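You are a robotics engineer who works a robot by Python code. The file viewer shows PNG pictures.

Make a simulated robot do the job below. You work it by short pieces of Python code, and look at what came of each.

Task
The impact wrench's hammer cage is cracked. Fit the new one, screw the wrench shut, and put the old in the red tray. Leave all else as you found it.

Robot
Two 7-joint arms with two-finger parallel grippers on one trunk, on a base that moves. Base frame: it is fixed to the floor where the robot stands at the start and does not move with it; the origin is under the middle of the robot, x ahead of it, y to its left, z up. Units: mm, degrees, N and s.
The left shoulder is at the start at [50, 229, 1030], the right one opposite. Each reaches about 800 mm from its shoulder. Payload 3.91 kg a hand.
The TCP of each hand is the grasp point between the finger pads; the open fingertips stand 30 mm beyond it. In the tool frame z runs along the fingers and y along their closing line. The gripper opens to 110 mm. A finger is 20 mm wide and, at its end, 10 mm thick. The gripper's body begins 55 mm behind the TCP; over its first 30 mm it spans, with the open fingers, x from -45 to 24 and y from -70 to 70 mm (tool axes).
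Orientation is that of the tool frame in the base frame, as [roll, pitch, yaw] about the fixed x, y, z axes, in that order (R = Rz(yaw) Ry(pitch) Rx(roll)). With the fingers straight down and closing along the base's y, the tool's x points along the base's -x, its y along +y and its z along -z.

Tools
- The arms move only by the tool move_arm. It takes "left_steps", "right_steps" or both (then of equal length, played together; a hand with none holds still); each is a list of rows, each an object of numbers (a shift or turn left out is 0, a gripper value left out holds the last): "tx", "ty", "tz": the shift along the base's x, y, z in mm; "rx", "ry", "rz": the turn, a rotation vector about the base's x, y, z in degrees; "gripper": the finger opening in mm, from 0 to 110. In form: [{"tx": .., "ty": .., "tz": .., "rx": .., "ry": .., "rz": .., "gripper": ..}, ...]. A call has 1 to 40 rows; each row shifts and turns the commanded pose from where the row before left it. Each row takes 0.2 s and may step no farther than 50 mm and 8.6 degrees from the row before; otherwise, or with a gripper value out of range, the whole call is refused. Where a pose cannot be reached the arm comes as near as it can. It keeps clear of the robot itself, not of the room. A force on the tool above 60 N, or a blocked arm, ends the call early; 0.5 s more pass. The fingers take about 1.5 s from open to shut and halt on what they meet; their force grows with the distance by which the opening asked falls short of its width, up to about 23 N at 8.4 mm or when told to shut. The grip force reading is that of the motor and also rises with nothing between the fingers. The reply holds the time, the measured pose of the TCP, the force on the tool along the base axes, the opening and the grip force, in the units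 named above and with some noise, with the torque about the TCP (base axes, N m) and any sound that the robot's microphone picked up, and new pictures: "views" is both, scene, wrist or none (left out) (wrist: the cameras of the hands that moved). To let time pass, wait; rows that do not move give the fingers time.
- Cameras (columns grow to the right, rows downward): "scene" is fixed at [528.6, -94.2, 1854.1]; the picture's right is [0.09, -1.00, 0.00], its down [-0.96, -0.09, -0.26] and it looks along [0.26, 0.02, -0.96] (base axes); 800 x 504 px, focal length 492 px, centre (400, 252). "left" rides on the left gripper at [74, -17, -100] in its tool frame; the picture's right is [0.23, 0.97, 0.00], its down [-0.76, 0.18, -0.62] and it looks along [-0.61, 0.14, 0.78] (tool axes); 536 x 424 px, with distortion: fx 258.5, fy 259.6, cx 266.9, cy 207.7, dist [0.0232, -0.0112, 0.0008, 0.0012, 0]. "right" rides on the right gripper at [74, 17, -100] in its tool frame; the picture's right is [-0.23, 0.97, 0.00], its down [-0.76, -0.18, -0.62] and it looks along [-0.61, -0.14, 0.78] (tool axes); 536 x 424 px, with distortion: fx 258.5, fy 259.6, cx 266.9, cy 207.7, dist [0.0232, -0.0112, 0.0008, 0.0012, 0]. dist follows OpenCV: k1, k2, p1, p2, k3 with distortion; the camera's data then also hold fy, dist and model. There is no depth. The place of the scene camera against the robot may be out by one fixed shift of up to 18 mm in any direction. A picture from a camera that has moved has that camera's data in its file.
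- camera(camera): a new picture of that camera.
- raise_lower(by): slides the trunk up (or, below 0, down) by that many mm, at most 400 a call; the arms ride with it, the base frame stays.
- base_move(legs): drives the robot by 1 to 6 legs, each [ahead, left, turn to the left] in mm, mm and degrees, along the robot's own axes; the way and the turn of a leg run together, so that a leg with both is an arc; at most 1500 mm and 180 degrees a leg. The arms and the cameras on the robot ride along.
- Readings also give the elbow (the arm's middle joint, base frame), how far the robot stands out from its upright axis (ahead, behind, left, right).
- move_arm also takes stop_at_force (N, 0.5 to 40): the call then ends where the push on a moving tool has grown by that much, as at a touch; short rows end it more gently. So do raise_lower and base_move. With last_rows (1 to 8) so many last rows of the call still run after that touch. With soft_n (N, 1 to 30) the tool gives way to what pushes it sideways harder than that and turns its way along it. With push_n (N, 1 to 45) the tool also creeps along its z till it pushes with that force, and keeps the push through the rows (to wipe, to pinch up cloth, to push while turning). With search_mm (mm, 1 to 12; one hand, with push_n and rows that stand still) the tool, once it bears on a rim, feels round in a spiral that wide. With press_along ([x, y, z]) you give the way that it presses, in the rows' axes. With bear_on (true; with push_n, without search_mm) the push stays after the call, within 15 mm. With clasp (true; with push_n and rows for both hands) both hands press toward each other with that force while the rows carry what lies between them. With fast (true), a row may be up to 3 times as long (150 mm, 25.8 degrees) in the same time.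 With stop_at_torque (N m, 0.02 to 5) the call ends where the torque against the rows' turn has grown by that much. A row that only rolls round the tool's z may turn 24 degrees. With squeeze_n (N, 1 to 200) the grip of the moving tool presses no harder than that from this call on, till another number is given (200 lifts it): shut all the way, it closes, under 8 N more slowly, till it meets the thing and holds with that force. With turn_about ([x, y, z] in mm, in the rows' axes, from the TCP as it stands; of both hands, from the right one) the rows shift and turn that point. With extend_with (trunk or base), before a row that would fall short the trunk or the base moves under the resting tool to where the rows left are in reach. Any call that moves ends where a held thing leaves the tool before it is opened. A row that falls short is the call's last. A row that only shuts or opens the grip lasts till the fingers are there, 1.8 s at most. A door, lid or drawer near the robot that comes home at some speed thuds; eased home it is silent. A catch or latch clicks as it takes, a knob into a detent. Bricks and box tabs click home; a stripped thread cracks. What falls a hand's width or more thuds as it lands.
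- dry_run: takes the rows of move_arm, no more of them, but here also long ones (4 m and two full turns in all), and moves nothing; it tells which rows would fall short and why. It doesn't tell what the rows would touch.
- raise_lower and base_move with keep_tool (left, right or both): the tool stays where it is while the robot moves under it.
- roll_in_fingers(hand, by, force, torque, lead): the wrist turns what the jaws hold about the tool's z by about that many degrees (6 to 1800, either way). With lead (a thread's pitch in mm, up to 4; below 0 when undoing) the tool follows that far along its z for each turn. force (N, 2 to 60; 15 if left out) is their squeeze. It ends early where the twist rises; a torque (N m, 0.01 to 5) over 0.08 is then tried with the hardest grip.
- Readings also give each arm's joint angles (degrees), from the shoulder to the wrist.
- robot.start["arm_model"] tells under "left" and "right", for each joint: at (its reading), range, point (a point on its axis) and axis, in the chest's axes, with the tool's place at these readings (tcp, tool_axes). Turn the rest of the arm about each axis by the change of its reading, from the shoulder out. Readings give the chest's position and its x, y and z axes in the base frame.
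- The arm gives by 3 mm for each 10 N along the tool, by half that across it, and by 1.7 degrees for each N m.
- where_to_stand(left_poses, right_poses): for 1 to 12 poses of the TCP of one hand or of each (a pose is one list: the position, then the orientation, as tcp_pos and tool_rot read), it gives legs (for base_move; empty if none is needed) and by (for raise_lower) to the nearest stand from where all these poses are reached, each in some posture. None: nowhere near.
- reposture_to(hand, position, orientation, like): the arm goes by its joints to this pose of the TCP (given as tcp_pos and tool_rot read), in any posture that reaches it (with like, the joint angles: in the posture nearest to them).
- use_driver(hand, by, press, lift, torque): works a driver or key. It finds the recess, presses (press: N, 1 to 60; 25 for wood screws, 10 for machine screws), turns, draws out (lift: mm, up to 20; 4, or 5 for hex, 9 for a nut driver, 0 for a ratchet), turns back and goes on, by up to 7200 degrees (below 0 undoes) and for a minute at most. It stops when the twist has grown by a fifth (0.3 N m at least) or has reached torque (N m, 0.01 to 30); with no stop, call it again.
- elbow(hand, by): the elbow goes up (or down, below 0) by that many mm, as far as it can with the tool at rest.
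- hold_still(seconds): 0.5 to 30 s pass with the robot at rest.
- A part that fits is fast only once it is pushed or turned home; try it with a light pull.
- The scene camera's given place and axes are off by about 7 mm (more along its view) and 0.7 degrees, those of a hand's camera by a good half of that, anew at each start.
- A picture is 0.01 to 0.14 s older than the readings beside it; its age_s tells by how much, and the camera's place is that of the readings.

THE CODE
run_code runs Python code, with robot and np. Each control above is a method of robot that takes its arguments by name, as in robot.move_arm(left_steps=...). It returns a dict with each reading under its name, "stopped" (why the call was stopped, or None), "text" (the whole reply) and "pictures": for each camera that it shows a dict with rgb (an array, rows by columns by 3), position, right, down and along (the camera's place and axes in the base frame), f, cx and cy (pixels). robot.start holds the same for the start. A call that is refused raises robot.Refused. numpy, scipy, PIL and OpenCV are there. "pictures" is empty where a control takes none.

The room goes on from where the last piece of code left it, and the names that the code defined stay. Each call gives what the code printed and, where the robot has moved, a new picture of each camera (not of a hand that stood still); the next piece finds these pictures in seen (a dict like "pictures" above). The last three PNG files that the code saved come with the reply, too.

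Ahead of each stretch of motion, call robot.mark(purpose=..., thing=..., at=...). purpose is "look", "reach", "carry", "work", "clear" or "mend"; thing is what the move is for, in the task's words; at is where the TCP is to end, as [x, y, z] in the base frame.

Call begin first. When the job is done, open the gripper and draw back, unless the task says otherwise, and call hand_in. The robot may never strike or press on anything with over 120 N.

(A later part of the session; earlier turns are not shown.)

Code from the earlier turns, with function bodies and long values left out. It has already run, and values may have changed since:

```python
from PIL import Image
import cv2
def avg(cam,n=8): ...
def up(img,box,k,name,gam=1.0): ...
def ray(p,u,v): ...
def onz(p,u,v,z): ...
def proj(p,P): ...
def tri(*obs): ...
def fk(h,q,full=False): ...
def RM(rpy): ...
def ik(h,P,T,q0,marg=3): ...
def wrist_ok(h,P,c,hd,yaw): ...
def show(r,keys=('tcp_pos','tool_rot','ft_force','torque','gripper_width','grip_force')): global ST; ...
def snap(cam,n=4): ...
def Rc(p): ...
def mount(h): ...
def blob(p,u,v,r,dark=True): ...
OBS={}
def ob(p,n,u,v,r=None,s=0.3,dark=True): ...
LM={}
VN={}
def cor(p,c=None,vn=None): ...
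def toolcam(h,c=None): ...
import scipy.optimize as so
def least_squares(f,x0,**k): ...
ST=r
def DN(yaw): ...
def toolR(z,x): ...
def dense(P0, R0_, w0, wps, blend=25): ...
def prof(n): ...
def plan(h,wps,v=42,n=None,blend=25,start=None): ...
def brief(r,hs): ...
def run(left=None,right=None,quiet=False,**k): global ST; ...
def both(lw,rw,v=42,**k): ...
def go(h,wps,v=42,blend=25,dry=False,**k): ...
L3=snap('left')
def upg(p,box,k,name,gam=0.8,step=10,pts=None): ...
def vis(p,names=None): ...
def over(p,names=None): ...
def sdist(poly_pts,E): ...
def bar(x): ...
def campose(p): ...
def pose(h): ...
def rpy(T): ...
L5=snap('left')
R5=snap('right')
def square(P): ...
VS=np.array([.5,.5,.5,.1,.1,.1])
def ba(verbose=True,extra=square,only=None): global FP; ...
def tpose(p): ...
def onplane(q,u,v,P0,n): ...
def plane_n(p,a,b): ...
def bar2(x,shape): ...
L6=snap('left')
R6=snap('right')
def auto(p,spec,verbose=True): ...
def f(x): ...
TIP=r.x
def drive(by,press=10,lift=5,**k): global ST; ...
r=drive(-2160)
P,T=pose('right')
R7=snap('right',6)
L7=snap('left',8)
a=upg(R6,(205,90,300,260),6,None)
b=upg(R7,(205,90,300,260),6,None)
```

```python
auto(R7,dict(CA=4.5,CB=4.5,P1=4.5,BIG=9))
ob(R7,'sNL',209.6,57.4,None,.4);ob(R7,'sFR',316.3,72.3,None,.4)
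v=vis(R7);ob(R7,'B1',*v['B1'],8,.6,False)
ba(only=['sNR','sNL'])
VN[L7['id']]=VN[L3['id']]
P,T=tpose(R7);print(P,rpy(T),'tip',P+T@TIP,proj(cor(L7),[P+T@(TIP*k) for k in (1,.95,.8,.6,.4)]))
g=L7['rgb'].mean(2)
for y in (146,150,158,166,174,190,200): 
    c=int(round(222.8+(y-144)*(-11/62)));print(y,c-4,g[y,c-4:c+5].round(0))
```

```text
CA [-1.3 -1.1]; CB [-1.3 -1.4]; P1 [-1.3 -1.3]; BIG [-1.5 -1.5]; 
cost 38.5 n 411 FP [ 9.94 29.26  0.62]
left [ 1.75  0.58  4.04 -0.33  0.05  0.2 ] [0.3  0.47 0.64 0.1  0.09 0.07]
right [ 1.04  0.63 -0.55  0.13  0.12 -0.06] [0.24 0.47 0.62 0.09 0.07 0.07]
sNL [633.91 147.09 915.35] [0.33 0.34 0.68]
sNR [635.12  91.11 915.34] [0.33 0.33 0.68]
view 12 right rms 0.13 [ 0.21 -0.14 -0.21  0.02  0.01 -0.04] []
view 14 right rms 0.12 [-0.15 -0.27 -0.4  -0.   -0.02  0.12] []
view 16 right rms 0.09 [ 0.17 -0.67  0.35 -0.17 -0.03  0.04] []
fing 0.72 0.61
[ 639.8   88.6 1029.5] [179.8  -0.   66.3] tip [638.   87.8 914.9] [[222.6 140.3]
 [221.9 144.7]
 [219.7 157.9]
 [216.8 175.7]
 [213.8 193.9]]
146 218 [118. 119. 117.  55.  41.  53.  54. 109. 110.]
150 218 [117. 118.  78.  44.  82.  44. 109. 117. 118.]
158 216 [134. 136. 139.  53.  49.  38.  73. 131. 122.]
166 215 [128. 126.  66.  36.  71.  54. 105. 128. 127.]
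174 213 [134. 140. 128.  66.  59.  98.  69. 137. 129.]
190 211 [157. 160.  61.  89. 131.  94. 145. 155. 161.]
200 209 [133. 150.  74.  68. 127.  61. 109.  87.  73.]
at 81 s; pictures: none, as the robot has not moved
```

```python
HEAD=915.5   # height of the model tip when it rests on a head
tip=P+T@TIP+[0.3,0.1,0]
d=np.r_[LM['sNR'][:2]-tip[:2],0]
robot.mark(purpose='mend',thing='hex key over the near right screw',at=(P+d+[0,0,4.5]).tolist())
run(right=[dict(tz=4.5),dict(tx=float(d[0]),ty=float(d[1]))])
L8=snap('left');R8=snap('right');VN[L8['id']]=VN[L3['id']]
def refit(p,spec,prior=True):
    # fit this view's pose error alone to the known marks
    v=vis(p);U=[];X=[];S=[]
    for n,r in spec.items():
        if n not in v: continue
        u=r if isinstance(r,tuple) else blob(p,*v[n],r)
        if u is None: continue
        U.append(u[:2]);X.append(LM[n]);S.append(0.3 if not isinstance(r,tuple) else 0.5);OBS[(p['id'],n)]=(u[0],u[1],S[-1])
    U=np.array(U);X=np.array(X);S=np.array(S)[:,None]
    f=lambda x:np.r_[((np.atleast_2d(proj(cor(p,None,x),X))-U)/S).ravel(),x/VS]
    r=so.least_squares(f,np.zeros(6),loss='soft_l1',f_scale=2);VN[p['id']]=r.x
    with np.printoptions(precision=2): print('refit',len(U),r.x,'res',np.abs(r.fun[:-6]*np.repeat(S,2)).max().round(2))
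refit(R8,dict(CA=4.5,CB=4.5,P1=4.5,BIG=9,sNL=8,sFR=7.5))
P,T=tpose(R8);print(P,'tip',P+T@TIP,LM['sNR'])
upg(L8,(208,128,236,175),18,'a.png',gam=0.6,step=2,pts=proj(cor(L8),[P+T@TIP,LM['sNR'],LM['sNR']+[0,0,20]]))
```

```text
t 82.1 stopped: None
  right [635.1, 92.0, 1035.0] [179.9, -0.2, 66.4] F [-0.9, 1.1, -0.7] T [-0.02, -0.01, 0.02] w 17.4 g 23.2 q [93.0, 8.8, -89.2, 91.5, -87.3, 91.0, 26.2]
  | right joints allow a turn about the tool's z of: [140.0, -190.0]
refit 6 [ 0.41  0.81  0.06  0.02 -0.01 -0.02] res 0.78
[ 636.7   91.9 1035.2] tip [635.1  91.3 920.5] [635.1  91.1 915.3]
at 82 s; pictures: scene, right, a.png
```

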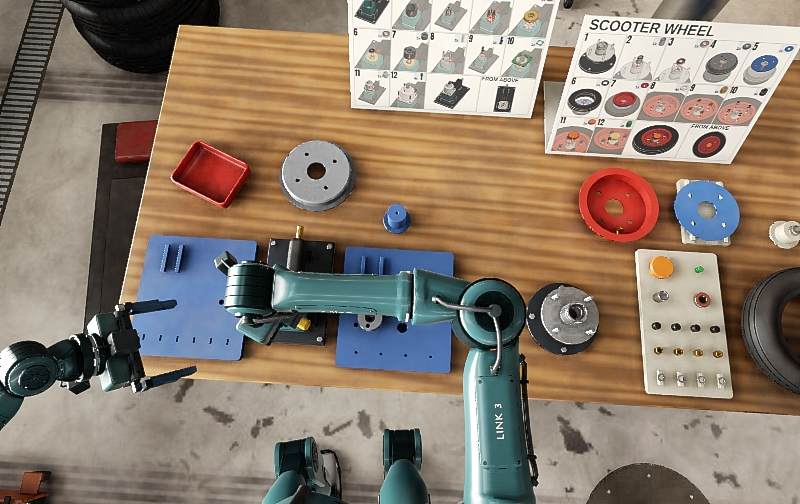

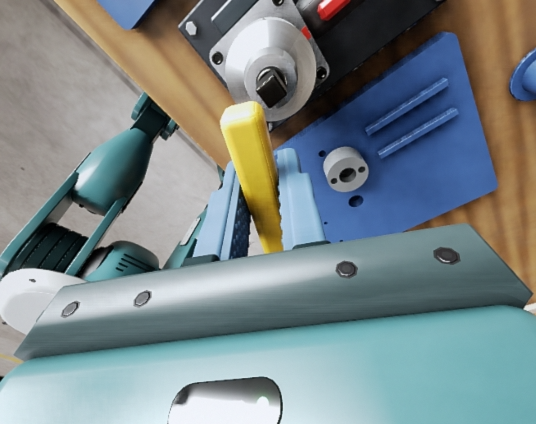

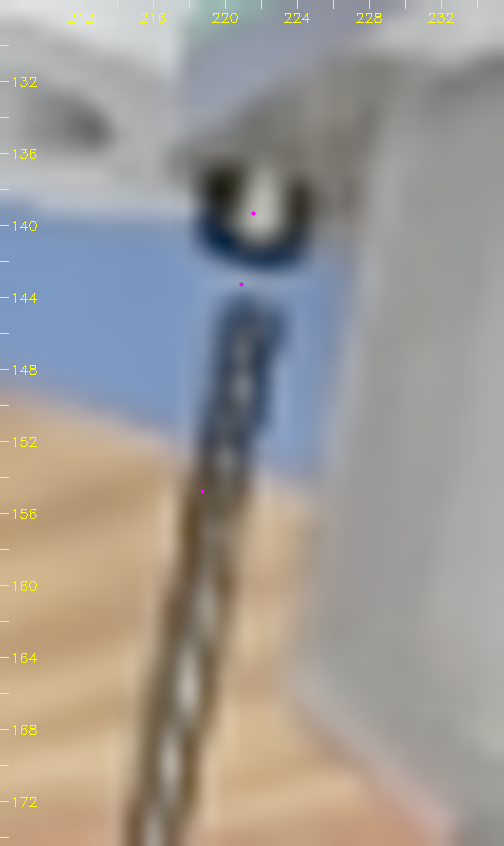

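```python
robot.mark(purpose='work',thing='near right screw',at=[636.7,91.9,1028])
r=drive(-2160)
L9=snap('left');VN[L9['id']]=VN[L3['id']];R9=snap('right')
P,T=pose('right');print('tip',P+T@TIP)
upg(L9,(200,120,250,185),14,'a.png',gam=0.6,step=5,pts=proj(cor(L9),[P+T@TIP,LM['sNR']]))
```

```text
t 142.6 stopped: None
  right [633.8, 89.6, 1037.9] [179.9, -0.4, -130.6] F [0.6, -0.2, -1.1] T [-0.02, 0.03, -0.02] w 17.4 g 23.3 q [91.8, 8.9, -88.0, 91.8, -88.0, 92.4, -136.5]
  | turned: -302.0
tip [635.8  89.9 923.5]
at 143 s; pictures: scene, right, a.png
```

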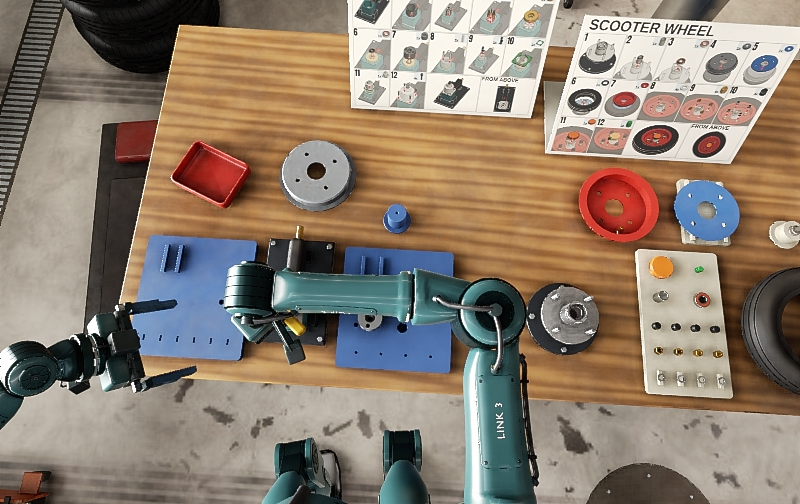

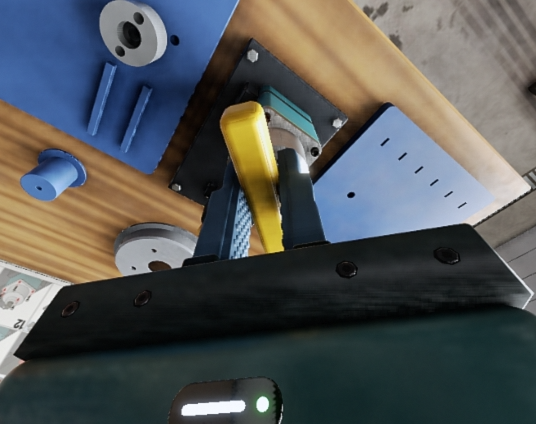

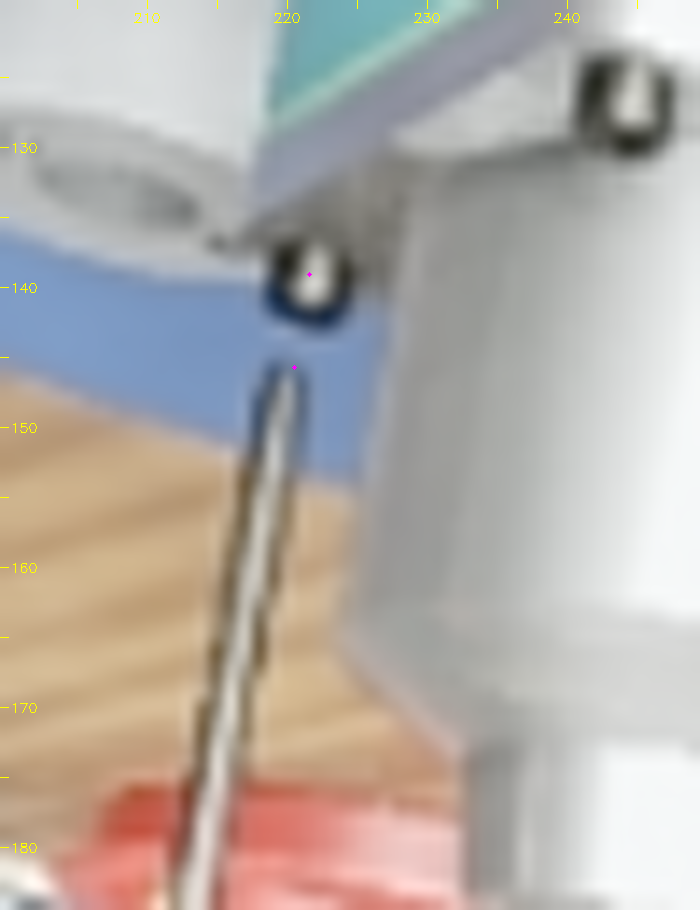

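```python
refit(R9,dict(CA=7,CB=7,P1=7,LH=6,SL1=6,SL2=6,SL3=6,SL4=6,SL5=5,SL6=5,KH=3.5))
TOB=[(L5,R5,(216.7,153.4)),(L6,R6,(220.1,148.0)),(L8,R8,(221.4,144.2)),(L9,R9,(220.0,145.6))]
def f(x):
    o=[]
    for pl,pr,uv in TOB:
        P,T=tpose(pr);o.append(proj(cor(pl,None,VN[L3['id']]),P+T@x[:3])+[x[3],0]-uv)
    return np.r_[np.concatenate(o),x[3]]
r=so.least_squares(f,np.r_[TIP,0]);print(r.x,r.fun);TIP=r.x[:3]
P,T=tpose(R9);print(P,rpy(T),'tip',P+T@TIP)
print(ST['text'])
```

```text
refit 11 [-0.14 -0.77  0.11 -0.09  0.06 -0.1 ] res 0.23
[ -1.5  -1.1 114.5  -0. ] [ 0.4  0.1 -0.1  0.2 -0.2 -0.6 -0.   0.2 -0. ]
[ 634.    90.1 1038.3] [-179.9   -0.5 -130.8] tip [635.3  89.7 923.8]
clock: 142.6
left_tcp_pos: [578.3, 285.0, 1010.5]
left_tool_rot: [179.7, 44.7, 116.8]
left_ft_force: [-0.8, 0.9, 0.2]
left_torque: [-0.01, 0.0, 0.01]
left_gripper_width: 109.8
left_grip_force: 0.1
left_joint angles: [70.0, 82.4, -80.5, 120.2, 114.9, -48.1, -49.4]
left_elbow: [244.2, 524.1, 1189.6]
right_tcp_pos: [633.8, 89.6, 1037.9]
right_tool_rot: [179.9, -0.4, -130.6]
right_ft_force: [0.6, -0.2, -1.1]
right_torque: [-0.02, 0.03, -0.02]
right_gripper_width: 17.4
right_grip_force: 23.3
right_joint angles: [91.8, 8.9, -88.0, 91.8, -88.0, 92.4, -136.5]
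right_elbow: [627.3, -212.6, 1215.5]
trunk travel left (down, up): [-426.0, 77.0]
robot x, y, heading: [229.9, -18.2, 9.5]
stands out: [470.0, 295.0, 596.0, 308.0]
chest position: [232.1, -17.7, 1206.7]
chest axes: [[0.9851, 0.1721, 0.0], [-0.1721, 0.9851, 0.0], [0.0, 0.0, 1.0]]
turned: -302.0
at 143 s; pictures: none, as the robot has not moved
```

```python
def tipnow():
    P,T=pose('right');return P+T@TIP,T
tip,T=tpose(R9)[0]+tpose(R9)[1]@TIP,tpose(R9)[1]
d=LM['sNR'][:2]-tip[:2]
lean=np.degrees(np.cross(T[:,2],[0,0,-1]));print(d,lean)
rows=[dict(tx=float(d[0]),ty=float(d[1]),tz=-3,rx=float(lean[0]),ry=float(lean[1]),rz=-5)]+[dict(rz=-23.0)]*13
try: run(right=rows,turn_about=(T@TIP).tolist())
except robot.Refused as e: print('refused',e)
L10=snap('left');VN[L10['id']]=VN[L3['id']];R10=snap('right')
print('tip',tipnow()[0])
upg(L10,(200,120,250,185),14,'a.png',gam=0.6,step=5,pts=proj(cor(L10),[tipnow()[0],LM['sNR']]))
```

```text
[-0.2  1.4] [ 0.4 -0.3  0. ]
t 146.0 stopped: None
  right [634.9, 90.0, 1035.3] [180.0, 0.1, -74.3] F [-0.4, 0.1, -0.7] T [-0.02, -0.02, -0.01] w 17.4 g 22.8 q [90.8, 9.1, -87.4, 91.9, -88.9, 92.6, 167.1]
  | right joints allow a turn about the tool's z of: [0.0, -340.0]
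tip [636.   91.6 920.8]
at 146 s; pictures: scene, right, a.png
```

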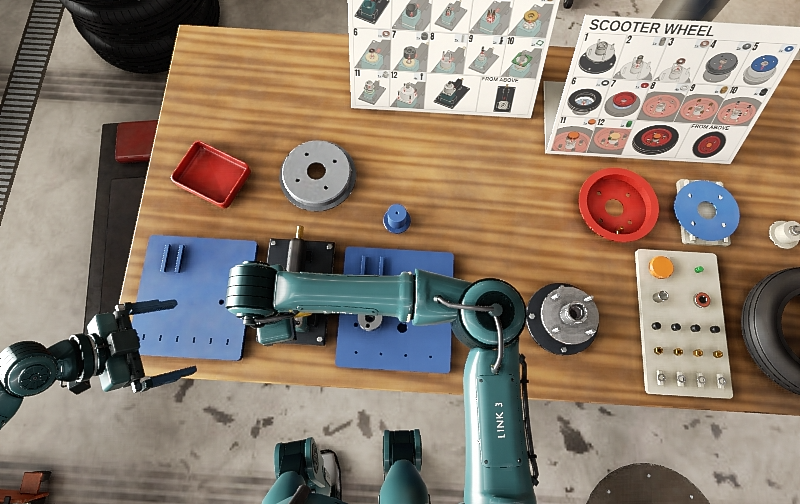

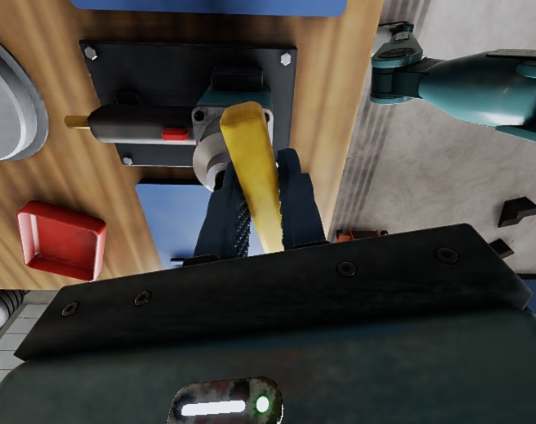

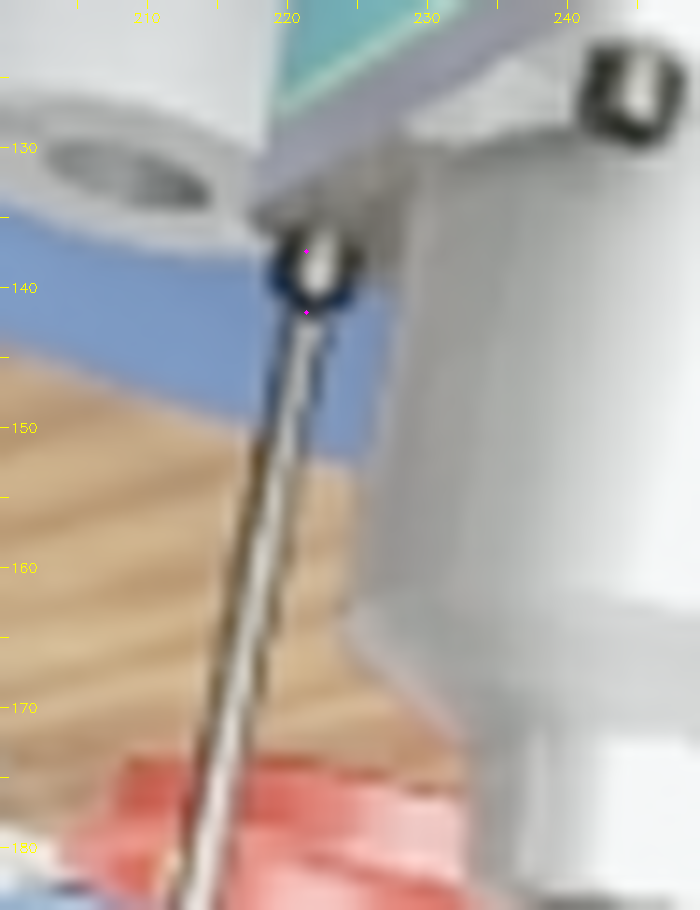

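```python
tip,T=tipnow()
run(right=[dict(tx=-0.4,tz=-2.5),dict(tz=-2),dict(tz=-1.5),dict(tz=-1.5)],stop_at_force=5)
print('tip',tipnow()[0])
run(right=[dict(rz=5),dict(rz=8),dict(rz=8),dict(),dict()],turn_about=(T@TIP).tolist(),push_n=6)
print('tip',tipnow()[0])
```

```text
t 147.3 stopped: stopped in row 4 (right hand): the force on the tool changed by as much as was asked; the commanded pose now lies on the row's line, as far along as the tool got
  right [634.7, 89.9, 1032.5] [179.9, 0.1, -74.4] F [1.0, 0.3, 1.2] T [0.01, -0.05, 0.01] w 17.4 g 22.8 q [90.6, 9.1, -87.6, 92.1, -89.2, 92.3, 167.2]
  | right joints allow a turn about the tool's z of: [0.0, -340.0]
  | stopped in row 4 (right hand): the force on the tool changed by as much as was asked; the commanded pose now lies on the row's line, as far along as the tool got
tip [634.8  92.  918. ]
t 148.6 stopped: None
  right [635.5, 90.1, 1031.8] [-180.0, 0.2, -53.4] F [-0.1, 0.2, 7.4] T [-0.05, 0.0, -0.01] w 17.4 g 23.0 q [90.5, 9.2, -87.5, 91.8, -89.3, 92.3, 146.2]
  | left_mean force: [-0.26, 0.01, 0.25]
  | right_mean force: [0.16, -0.17, 6.55]
  | right joints allow a turn about the tool's z of: [20.0, -310.0]
tip [636.3  92.6 917.4]
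at 149 s; pictures: scene, right
```

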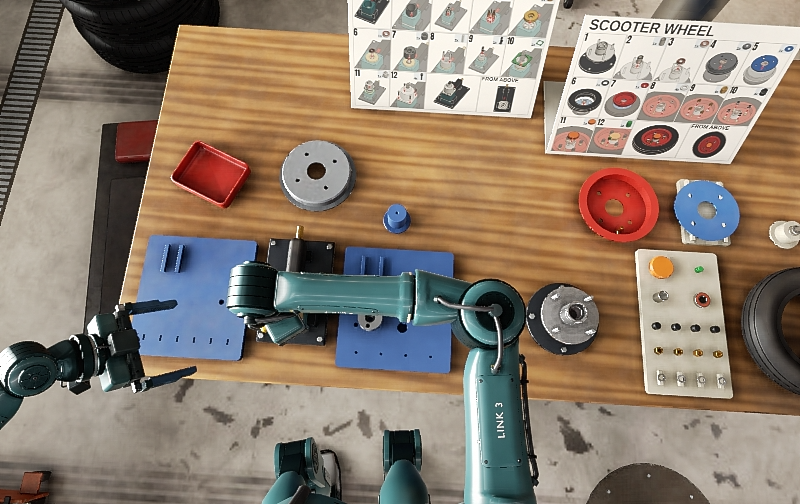

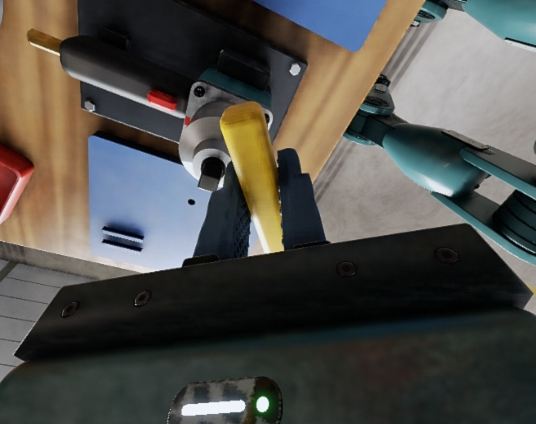

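```python
tip,T=tipnow()
run(right=[dict(rz=8,ty=-0.15,tx=-0.1)]*6,turn_about=(T@TIP).tolist(),push_n=8)
print('tip',tipnow()[0])
def spot(n=4,save='a.png',box=(200,115,300,185),k=12):
    p=snap('left',n);VN[p['id']]=VN[L3['id']]
    if save: upg(p,box,k,save,gam=0.6,step=5,pts=proj(cor(p),[tipnow()[0],LM['sNR'],LM['sNL'],LM['sFL']]))
    return p
L11=spot()
```

```text
t 150.3 stopped: None
  right [635.7, 90.3, 1031.9] [-179.6, -0.2, -5.6] F [0.3, -0.2, 7.5] T [0.08, -0.07, -0.01] w 17.4 g 23.0 q [90.4, 9.3, -87.4, 92.2, -89.7, 92.2, 98.4]
  | right joints allow a turn about the tool's z of: [70.0, -270.0]
tip [635.   92.4 917.5]
at 150 s; pictures: scene, right, a.png
```

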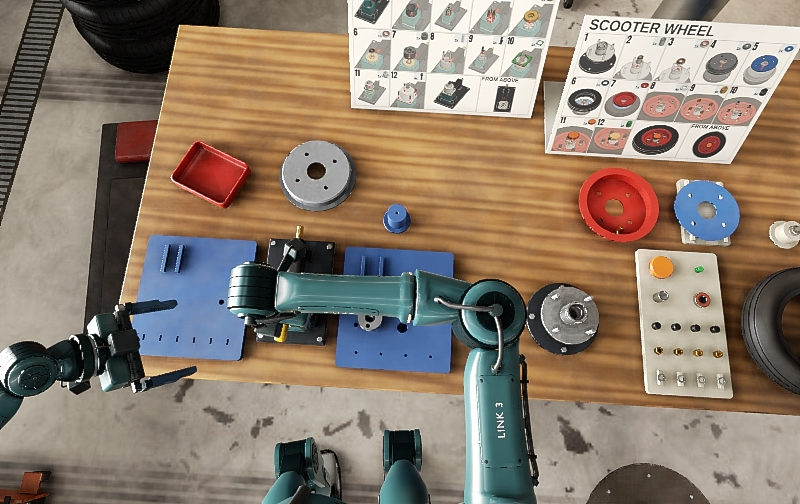

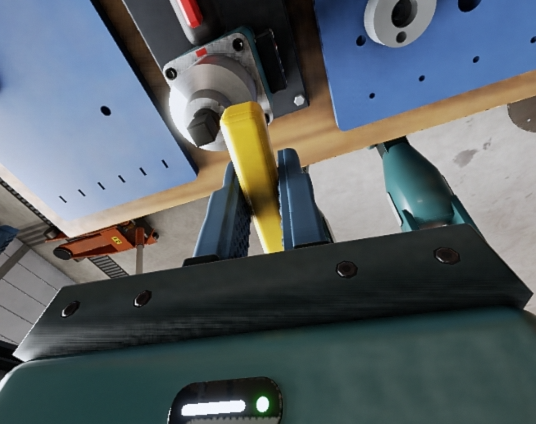

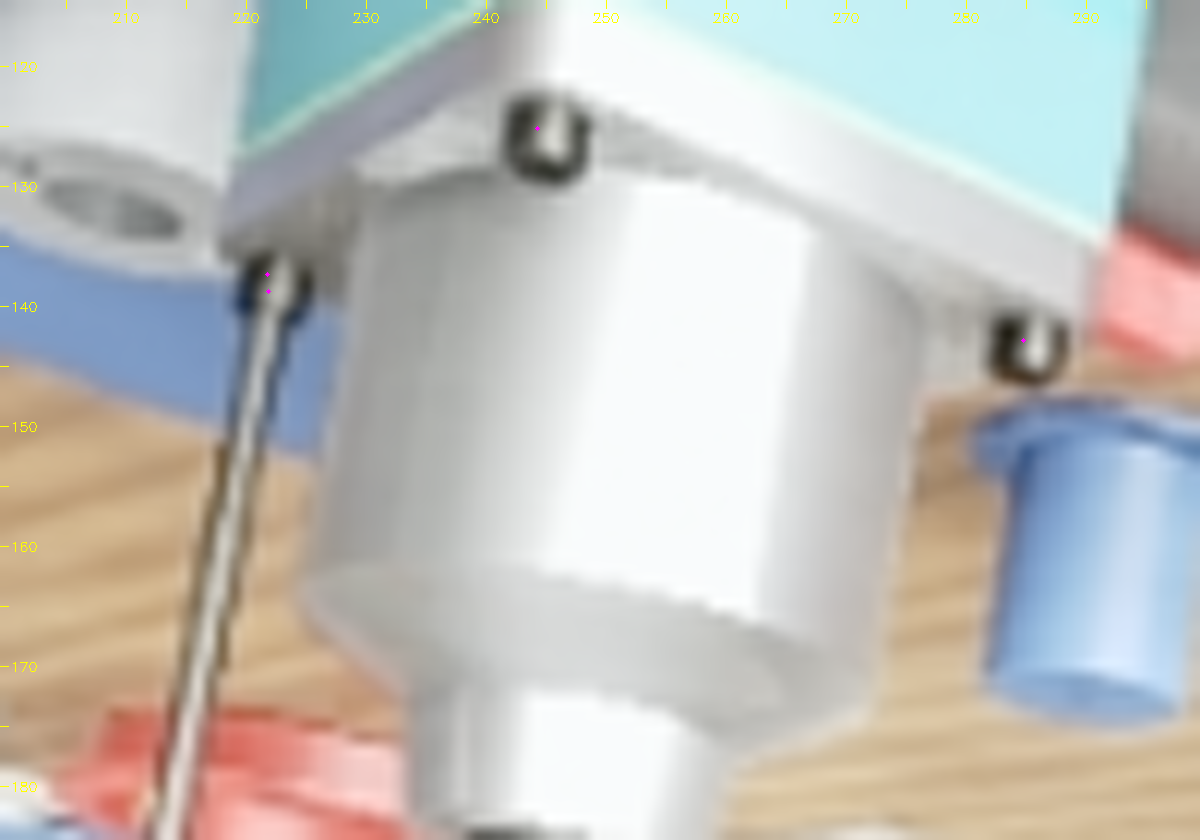

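```python
tip,T=tipnow();print(tip)
lean=np.degrees(np.cross(T[:,2],[0,0,-1]))
run(right=[dict(tz=4),dict(tz=2,tx=0.0,ty=-2.0,rx=float(lean[0]),ry=float(lean[1]))],turn_about=(T@TIP).tolist())
print('tip',tipnow()[0])
r=drive(-2160)
print('tip',tipnow()[0]);L12=spot()
```

```text
[635.   92.4 917.5]
t 151.1 stopped: None
  right [636.3, 89.3, 1034.5] [179.7, 0.4, -5.6] F [-0.2, 0.3, 0.3] T [0.01, -0.01, 0.02] w 17.4 g 22.5 q [90.6, 9.2, -87.3, 91.7, -88.9, 93.0, 98.0]
  | right joints allow a turn about the tool's z of: [70.0, -270.0]
tip [634.3  89.7 919.8]
t 199.3 stopped: None
  right [634.6, 90.3, 1041.0] [-179.9, -0.1, -133.7] F [-0.7, 0.0, -0.6] T [-0.01, 0.0, -0.02] w 17.4 g 23.2 q [91.5, 8.8, -87.2, 92.0, -88.5, 93.1, -133.2]
  | turned: -523.0
tip [636.6  90.7 926.6]
at 199 s; pictures: scene, right, a.png
```

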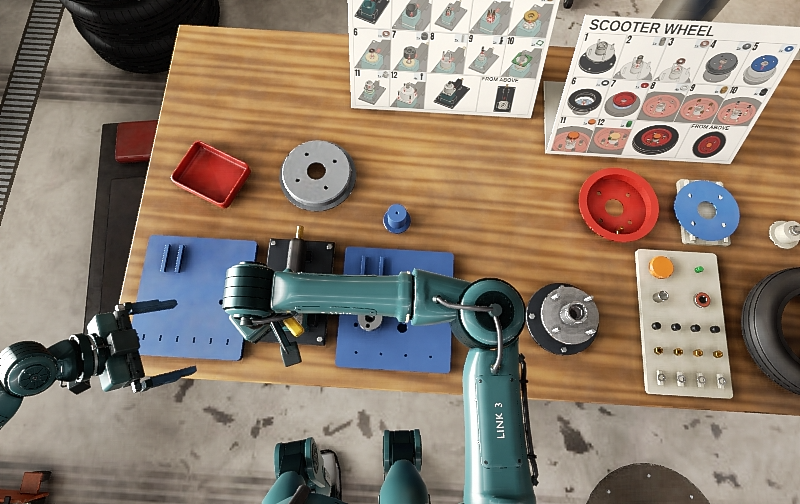

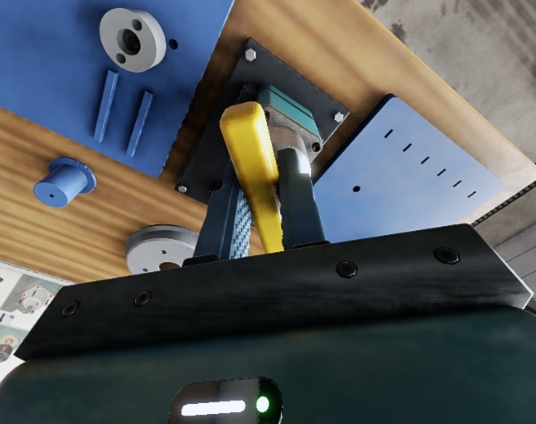

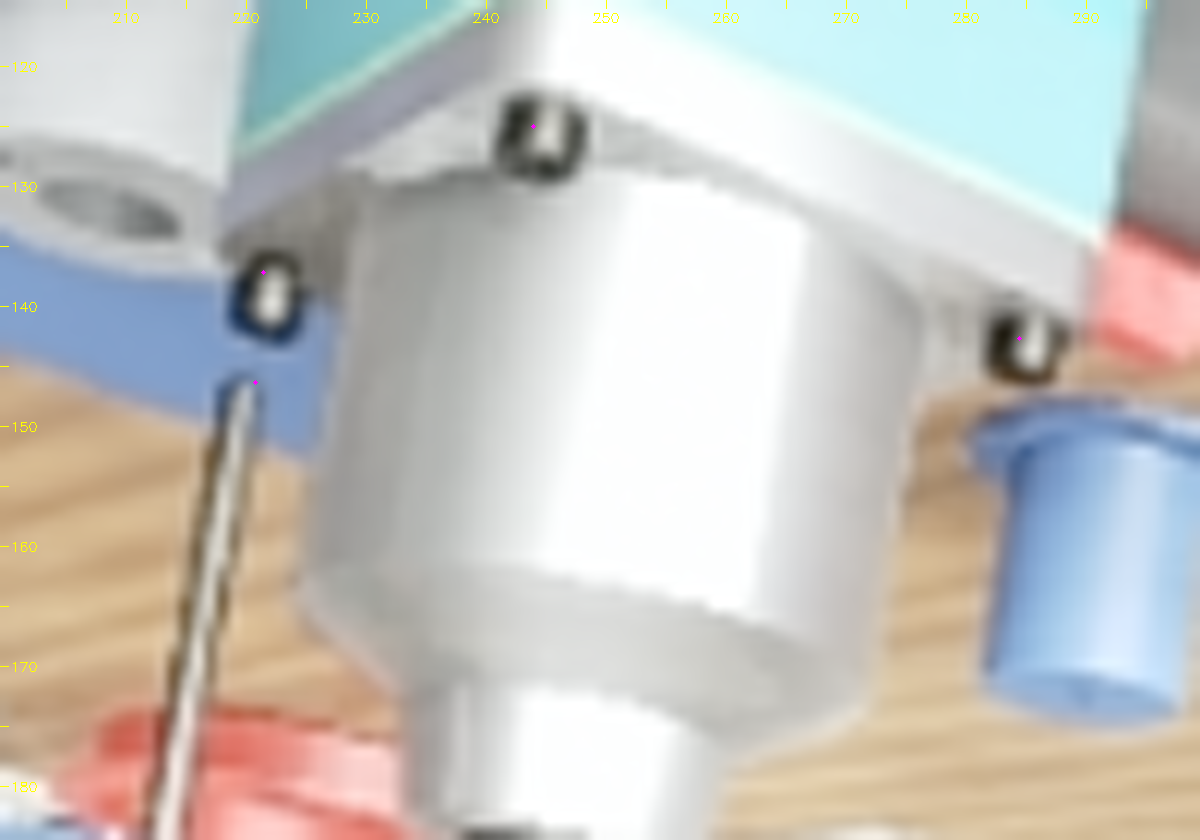

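```python
DIA=dict(H1=5.6,H2=5.6,H3=5.6,H4=5.6,P1=7.5,BIG=17,LH=10.5,CA=7,CB=7,KH=5,SL1=11,SL2=11,SL3=11,SL4=11,SL5=11,SL6=11,sNL=9.5,sNR=9.5,sFL=9.5,sFR=9.5)
def autofit(p,names=None,tol=3.0,verbose=True,store=False):
    v=vis(p);q=cor(p);U=[];X=[];nm=[]
    for n in names or DIA:
        if n not in v: continue
        u0,v0=v[n];d=LM[n]-q['position'];z=d@q['along'];cs=z/np.linalg.norm(d)
        rad=DIA[n]/2*259/z*(1+0.25*(1/cs-1))+1.6
        if not(0<u0<536 and 0<v0<225+0.0*u0): continue
        b=blob(p,u0,v0,rad+1)
        if b is None: continue
        b=blob(p,*b,rad)
        if b is None or np.hypot(b[0]-u0,b[1]-v0)>tol: continue
        # the ring round it must be even
        g=p['rgb'].max(2);t=np.linspace(0,2*np.pi,24,endpoint=False)
        ring=cv2.remap(g.astype(np.float32),(b[0]+(rad+.5)*np.cos(t)).astype(np.float32)[None],(b[1]+(rad+.5)*np.sin(t)).astype(np.float32)[None],cv2.INTER_LINEAR)[0]
        lo=g[int(round(b[1]))-1:int(round(b[1]))+2,int(round(b[0]))-1:int(round(b[0]))+2].min()
        if ring.min()-lo<0.55*(np.median(ring)-lo): continue
        U.append(b);X.append(LM[n]);nm.append(n)
    if not U: print('autofit: nothing');return []
    U=np.array(U);X=np.array(X)
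    for it in range(3):
        f=lambda x:np.r_[((np.atleast_2d(proj(cor(p,None,x),X))-U)/0.25).ravel(),x/VS]
        r=so.least_squares(f,np.zeros(6),loss='soft_l1',f_scale=1.5)
        e=np.abs(r.fun[:-6].reshape(-1,2)*.25).max(1);ok=e<0.9
        if ok.all() or ok.sum()==0: break
        U=U[ok];X=X[ok];nm=[n for n,o in zip(nm,ok) if o]
    VN[p['id']]=r.x
    if store:
        for n,u in zip(nm,U): OBS[(p['id'],n)]=(u[0],u[1],0.3)
    if verbose:
        with np.printoptions(precision=2): print('autofit',p['id'],nm,r.x,'max res',e.max().round(2))
    return nm
R12=snap('right')
NM=[n for n in DIA if n!='sNR']
autofit(R12,NM,store=True);autofit(R9,NM,store=True)
for p in (L5,L6,L8,L9,L10,L11,L12):
    VN[p['id']]=VN[L3['id']]
    v=vis(p,['sNL','sFL','sNR']);g=p['rgb'].mean(2)
    # image shift against L3 on the static flange
    a=L3['rgb'][105:150,230:300].mean(2).astype(np.float32);b=p['rgb'][105:150,230:300].mean(2).astype(np.float32)
    w=np.eye(2,3,dtype=np.float32);cc,w=cv2.findTransformECC(a,b,w,cv2.MOTION_TRANSLATION,(3,100,1e-5),None,1)
    p['sh']=w[:,2].astype(float);print(p['id'],p['sh'].round(2).tolist(),round(cc,3),(v['sNL']-vis(L3,['sNL'])['sNL']).round(2).tolist())
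P,T=tpose(R12);print(P,rpy(T),P+T@TIP)
Image.fromarray(np.hstack([upg(p,(210,130,230,165),18,None,gam=0.6,step=2) for p in (L9,L10,L11,L12)])).save('b.png')
```

```text
autofit 26 ['P1', 'LH', 'CA', 'CB', 'KH', 'SL1', 'SL2', 'SL3', 'SL4', 'SL5', 'SL6'] [-0.6  -0.24 -0.1  -0.16  0.09  0.09] max res 0.35
autofit 21 ['P1', 'LH', 'CB', 'KH', 'SL1', 'SL2', 'SL3', 'SL4', 'SL5', 'SL6'] [-0.07 -0.89  0.08 -0.08  0.06 -0.09] max res 0.22
11 [0.05, -0.25] 0.987 [0.08, -0.25]
13 [-0.02, -0.25] 0.99 [-0.06, -0.16]
18 [0.27, -0.26] 0.983 [0.22, -0.22]
20 [0.38, -0.56] 0.989 [0.29, -0.55]
22 [0.83, -1.35] 0.973 [0.02, -2.16]
24 [1.26, -1.48] 0.955 [0.46, -2.29]
25 [0.9, -1.62] 0.995 [0.13, -2.45]
[ 633.8   90.3 1040.8] [-179.9   -0.1 -133.9] [635.8  90.3 926.3]
at 199 s; pictures: b.png
```

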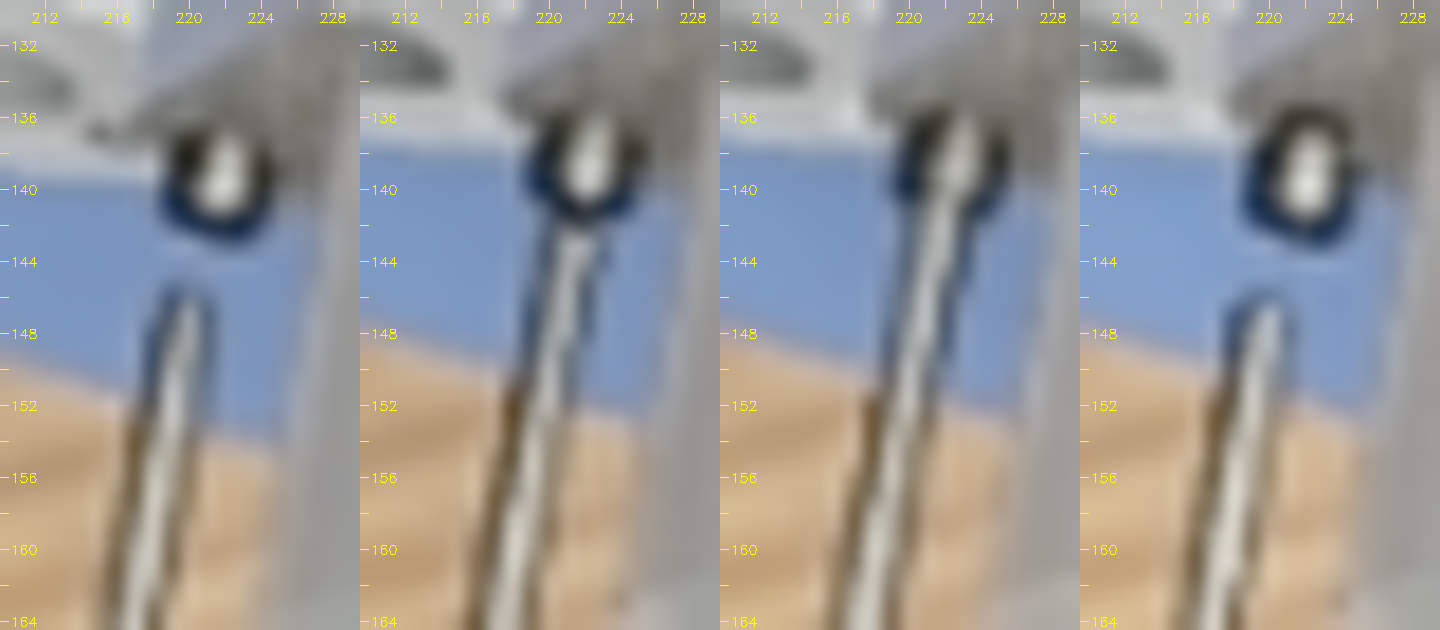

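```python
ba(only=['sNR'])
TOB=[(L5,R5,(216.7,153.4)),(L6,R6,(220.1,148.0)),(L8,R8,(221.4,144.2)),(L9,R9,(219.8,145.6)),(L12,R12,(219.7,146.0))]
def f(x):
    o=[]
    for pl,pr,uv in TOB:
        P,T=tpose(pr);o.append(proj(cor(L3),P+T@x[:3])+[x[3],0]+pl['sh']-uv)
    return np.r_[np.concatenate(o),x[3]*.5]
r=so.least_squares(f,np.r_[TIP,0]);print(r.x.round(2).tolist(),r.fun.round(2).tolist());TIP=r.x[:3]
P,T=tpose(R12);tip=P+T@TIP;print(tip,LM['sNR'],proj(cor(L3),LM['sNR']))
```

```text
cost 48.5 n 485 FP [ 9.98 29.41  0.77]
left [ 1.71  0.49  3.75 -0.36  0.07  0.21] [0.3  0.47 0.62 0.1  0.09 0.07]
right [ 1.1   0.67 -0.91  0.17  0.09 -0.06] [0.21 0.45 0.58 0.08 0.06 0.06]
sNR [635.    91.24 915.63] [0.27 0.27 0.66]
view 21 right rms 0.06 [ 0.04 -0.52  0.06 -0.05  0.03 -0.09] []
view 26 right rms 0.09 [-0.43 -0.07 -0.22 -0.1   0.06  0.09] []
fing 0.75 0.53
[-0.78, -0.77, 114.35, -0.46] [0.39, 0.06, -0.14, 0.14, -0.1, -0.63, -0.43, -0.01, 0.4, 0.46, -0.23]
[635.3  90.3 926.4] [635.   91.2 915.6] [221.3 139.5]
at 199 s; pictures: none, as the robot has not moved
```

```python
def swing(deg,first=None,last=None,**k):
    n=int(np.ceil(abs(deg)/23.9));rows=[dict(rz=deg/n) for i in range(n)]
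    return (first or [])+rows+(last or [])
def Tabout(): return (pose('right')[1]@TIP).tolist()
def across(p,uv,name='sNR'):
    # offset (mm) of the tip from the screw's axis across the line of sight, and its height
    a=L3['rgb'][105:150,230:300].mean(2).astype(np.float32);b=p['rgb'][105:150,230:300].mean(2).astype(np.float32)
    w=np.eye(2,3,dtype=np.float32);cc,w=cv2.findTransformECC(a,b,w,cv2.MOTION_TRANSLATION,(3,100,1e-5),None,1)
    q=cor(L3);n=LM[name]-q['position'];n[2]=0;n/=np.linalg.norm(n)
    X=onplane(q,uv[0]-w[0,2],uv[1]-w[1,2],LM[name],n);return X-LM[name]
run(right=swing(-247,last=[dict(tx=0.2,ty=0.9,tz=-6.5)]),turn_about=Tabout())
R13=snap('right');autofit(R13,NM);P,T=tpose(R13);print('tip',P+T@TIP,rpy(T))
L13=snap('left',8);upg(L13,(208,128,236,165),22,'a.png',gam=0.6,step=2)
```

```text
t 202.0 stopped: None
  right [635.5, 90.8, 1034.8] [-179.9, 0.0, -20.5] F [-2.0, 1.2, 0.5] T [0.08, 0.04, -0.03] w 17.4 g 22.3 q [92.3, 9.0, -88.8, 91.8, -87.7, 91.3, 113.2]
  | right joints allow a turn about the tool's z of: [60.0, -280.0]
autofit 27 ['H1', 'H2', 'P1', 'LH', 'SL1', 'SL2', 'SL3', 'SL4', 'SL5'] [-0.45 -0.14 -0.64 -0.08  0.05 -0.01] max res 0.19
tip [635.4  92.  919.8] [-179.9    0.1  -20.6]
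at 202 s; pictures: scene, right, a.png
```

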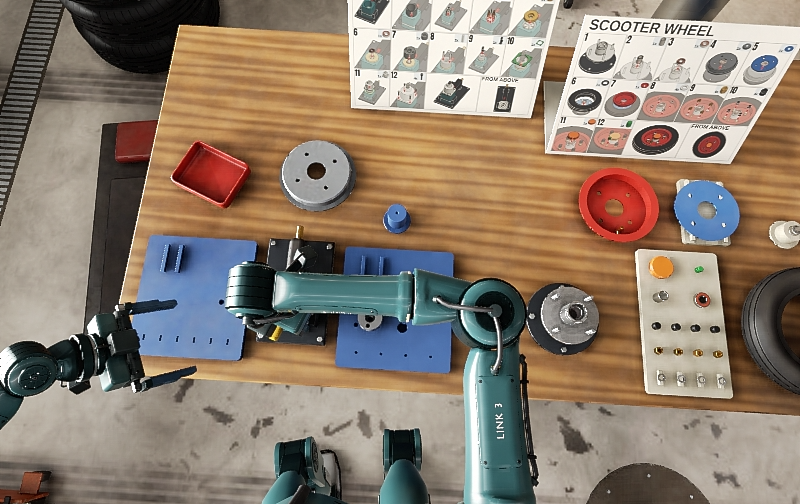

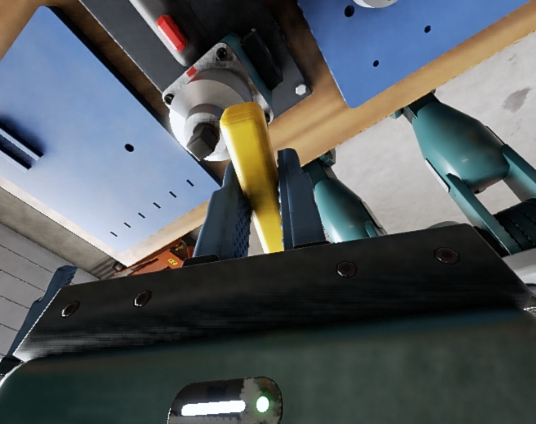

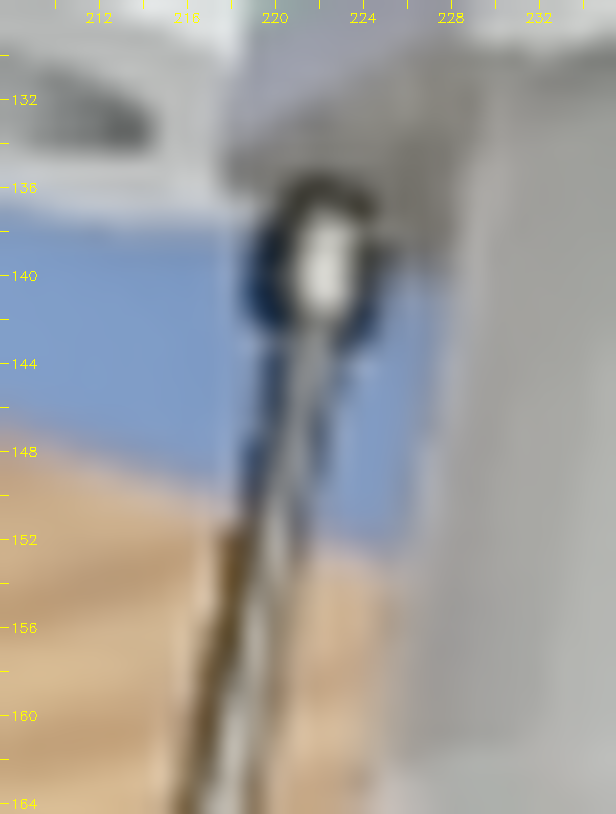

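```python
def wr(n=3):
    global ST
    F=[];Tq=[]
    for i in range(n):
        r=robot.hold_still(seconds=0.5);F.append(r['right_mean force']);Tq.append(r['right_torque'])
    ST=r
    with np.printoptions(precision=3): print('meanF',np.mean(F,0),'T',np.mean(Tq,0),'sd',np.std(Tq,0),r['right_tcp_pos'])
    return np.mean(F,0),np.mean(Tq,0)
wr(2)
run(right=[dict(tx=0.15,ty=-0.35,tz=-1.5),dict(tz=-1,rz=3),dict(tz=-1,rz=3),dict(),dict()],turn_about=Tabout())
print('tip',tipnow()[0]);wr(2)
```

```text
meanF [-0.28   0.465  0.755] T [0.065 0.07  0.   ] sd [0.015 0.01  0.01 ] [635.6, 90.5, 1034.7]
t 204.1 stopped: None
  right [635.8, 90.3, 1034.9] [-179.6, 0.5, -14.5] F [-2.2, 1.6, 8.1] T [0.08, 0.14, 0.01] w 17.4 g 23.0 q [92.1, 9.2, -88.6, 91.5, -87.5, 91.3, 106.9]
  | left_mean force: [0.29, -0.07, -0.05]
  | right_mean force: [-1.27, 1.21, 8.12]
  | right joints allow a turn about the tool's z of: [60.0, -270.0]
tip [635.2  92.1 919.5]
meanF [-1.315  0.58   8.06 ] T [0.065 0.14  0.015] sd [0.015 0.    0.015] [635.8, 90.3, 1034.9]
at 205 s; pictures: scene, right
```

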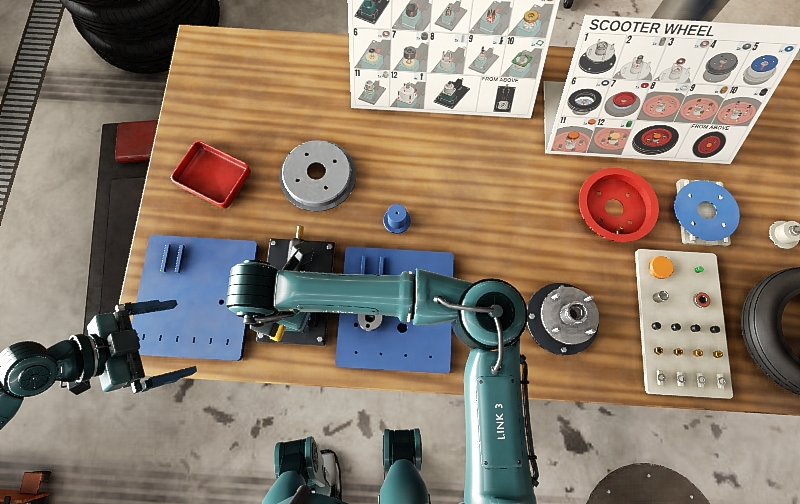

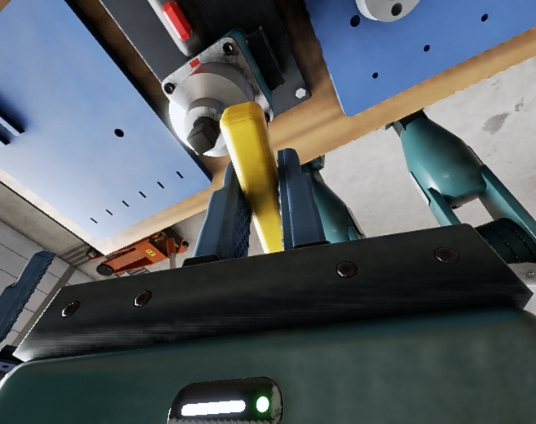

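```python
run(right=[dict(tx=-0.6,ty=0.35,tz=1.3),dict(rz=5),dict(rz=5),dict(rz=5),dict(rz=5),dict(),dict()],turn_about=Tabout())
for i in range(2):
    if ST['right_mean force'][2]<1.5: break
    run(right=[dict(rz=5)]*5+[dict(),dict()],turn_about=Tabout())
print('tip',tipnow()[0])
L14=snap('left',8);upg(L14,(208,128,236,165),22,'a.png',gam=0.6,step=2)
```

```text
t 206.6 stopped: None
  right [634.7, 91.0, 1034.6] [-180.0, 0.1, 5.7] F [-0.9, -1.2, 6.1] T [-0.03, 0.13, -0.02] w 17.4 g 23.7 q [92.0, 8.8, -88.5, 91.4, -87.8, 91.8, 86.9]
  | left_mean force: [0.0, 0.21, 0.19]
  | right_mean force: [-1.15, -0.26, 5.95]
  | right joints allow a turn about the tool's z of: [80.0, -250.0]
t 208.1 stopped: None
  right [634.3, 90.8, 1034.7] [-180.0, -0.3, 30.3] F [-0.7, -1.4, 6.0] T [-0.01, 0.16, 0.03] w 17.4 g 22.6 q [91.8, 8.9, -88.2, 91.7, -88.2, 91.8, 62.4]
  | left_mean force: [0.62, 0.01, -0.32]
  | right_mean force: [-1.09, -0.53, 6.02]
  | right joints allow a turn about the tool's z of: [110.0, -230.0]
t 209.6 stopped: None
  right [635.2, 91.2, 1034.7] [-179.7, 0.1, 55.6] F [-1.2, 0.5, 6.7] T [0.0, 0.14, 0.0] w 17.4 g 23.3 q [91.6, 8.8, -88.0, 91.1, -88.1, 92.2, 36.8]
  | left_mean force: [-0.48, -0.16, 0.08]
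  | right_mean force: [-1.49, 0.22, 7.0]
  | right joints allow a turn about the tool's z of: [130.0, -200.0]
tip [634.4  91.6 919.6]
at 210 s; pictures: scene, right, a.png
```

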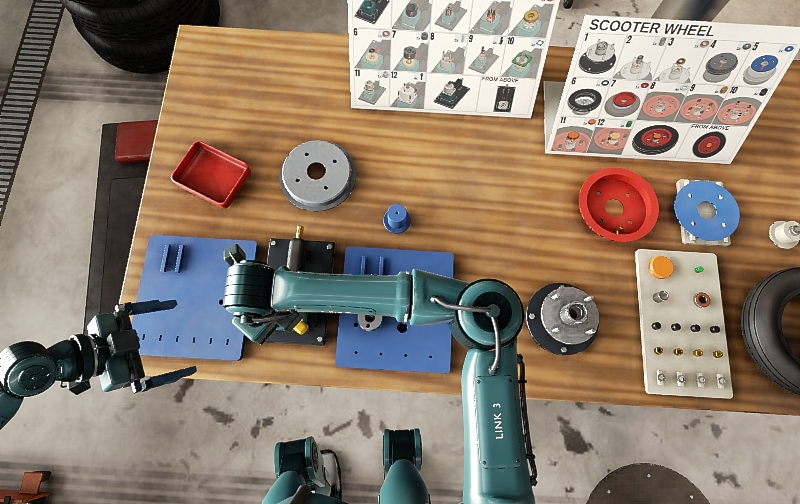

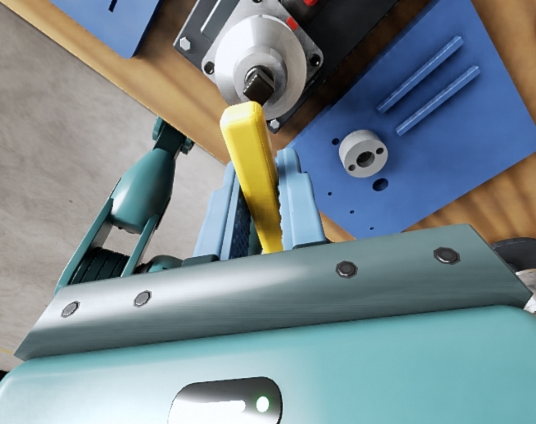

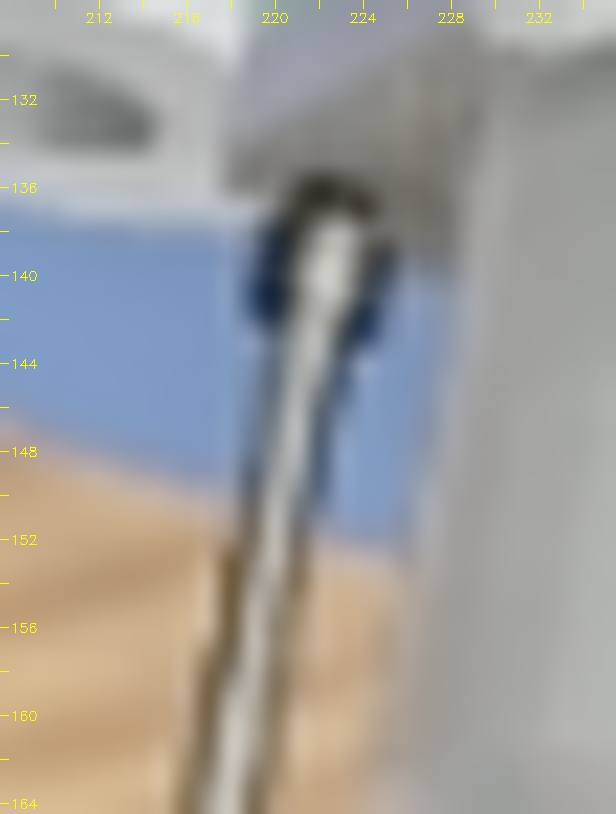

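```python
run(right=swing(186,last=[dict(),dict()]),turn_about=Tabout())
print('tip',tipnow()[0]);wr(2)
L15=snap('left',8)
def aligned(p,box,k=20):
    a=L3['rgb'][105:150,230:300].mean(2).astype(np.float32);b=p['rgb'][105:150,230:300].mean(2).astype(np.float32)
    w=np.eye(2,3,dtype=np.float32);cc,w=cv2.findTransformECC(a,b,w,cv2.MOTION_TRANSLATION,(3,100,1e-5),None,1)
    im=cv2.warpAffine(p['rgb'].astype(np.float32),w,(536,424),flags=cv2.INTER_CUBIC|cv2.WARP_INVERSE_MAP);return upg(im,box,k,None,gam=0.6,step=2)
Image.fromarray(np.hstack([aligned(p,(214,132,229,156)) for p in (L3,L9,L12,L14,L15)])).save('a.png')
```

```text
t 211.7 stopped: None
  right [634.2, 92.2, 1034.3] [-179.7, -0.1, -118.5] F [0.4, 0.0, 6.6] T [0.0, -0.07, 0.02] w 17.4 g 23.6 q [90.8, 8.6, -87.0, 91.8, -89.2, 93.3, -148.4]
  | left_mean force: [-0.01, 0.05, 0.18]
  | right_mean force: [0.97, 0.1, 7.05]
  | right joints allow a turn about the tool's z of: [320.0, -20.0]
tip [636.1  91.6 920.3]
meanF [ 0.245 -0.175  6.63 ] T [-0.05  -0.065 -0.01 ] sd [0.01  0.005 0.   ] [634.2, 92.2, 1034.3]
at 213 s; pictures: scene, right, a.png
```

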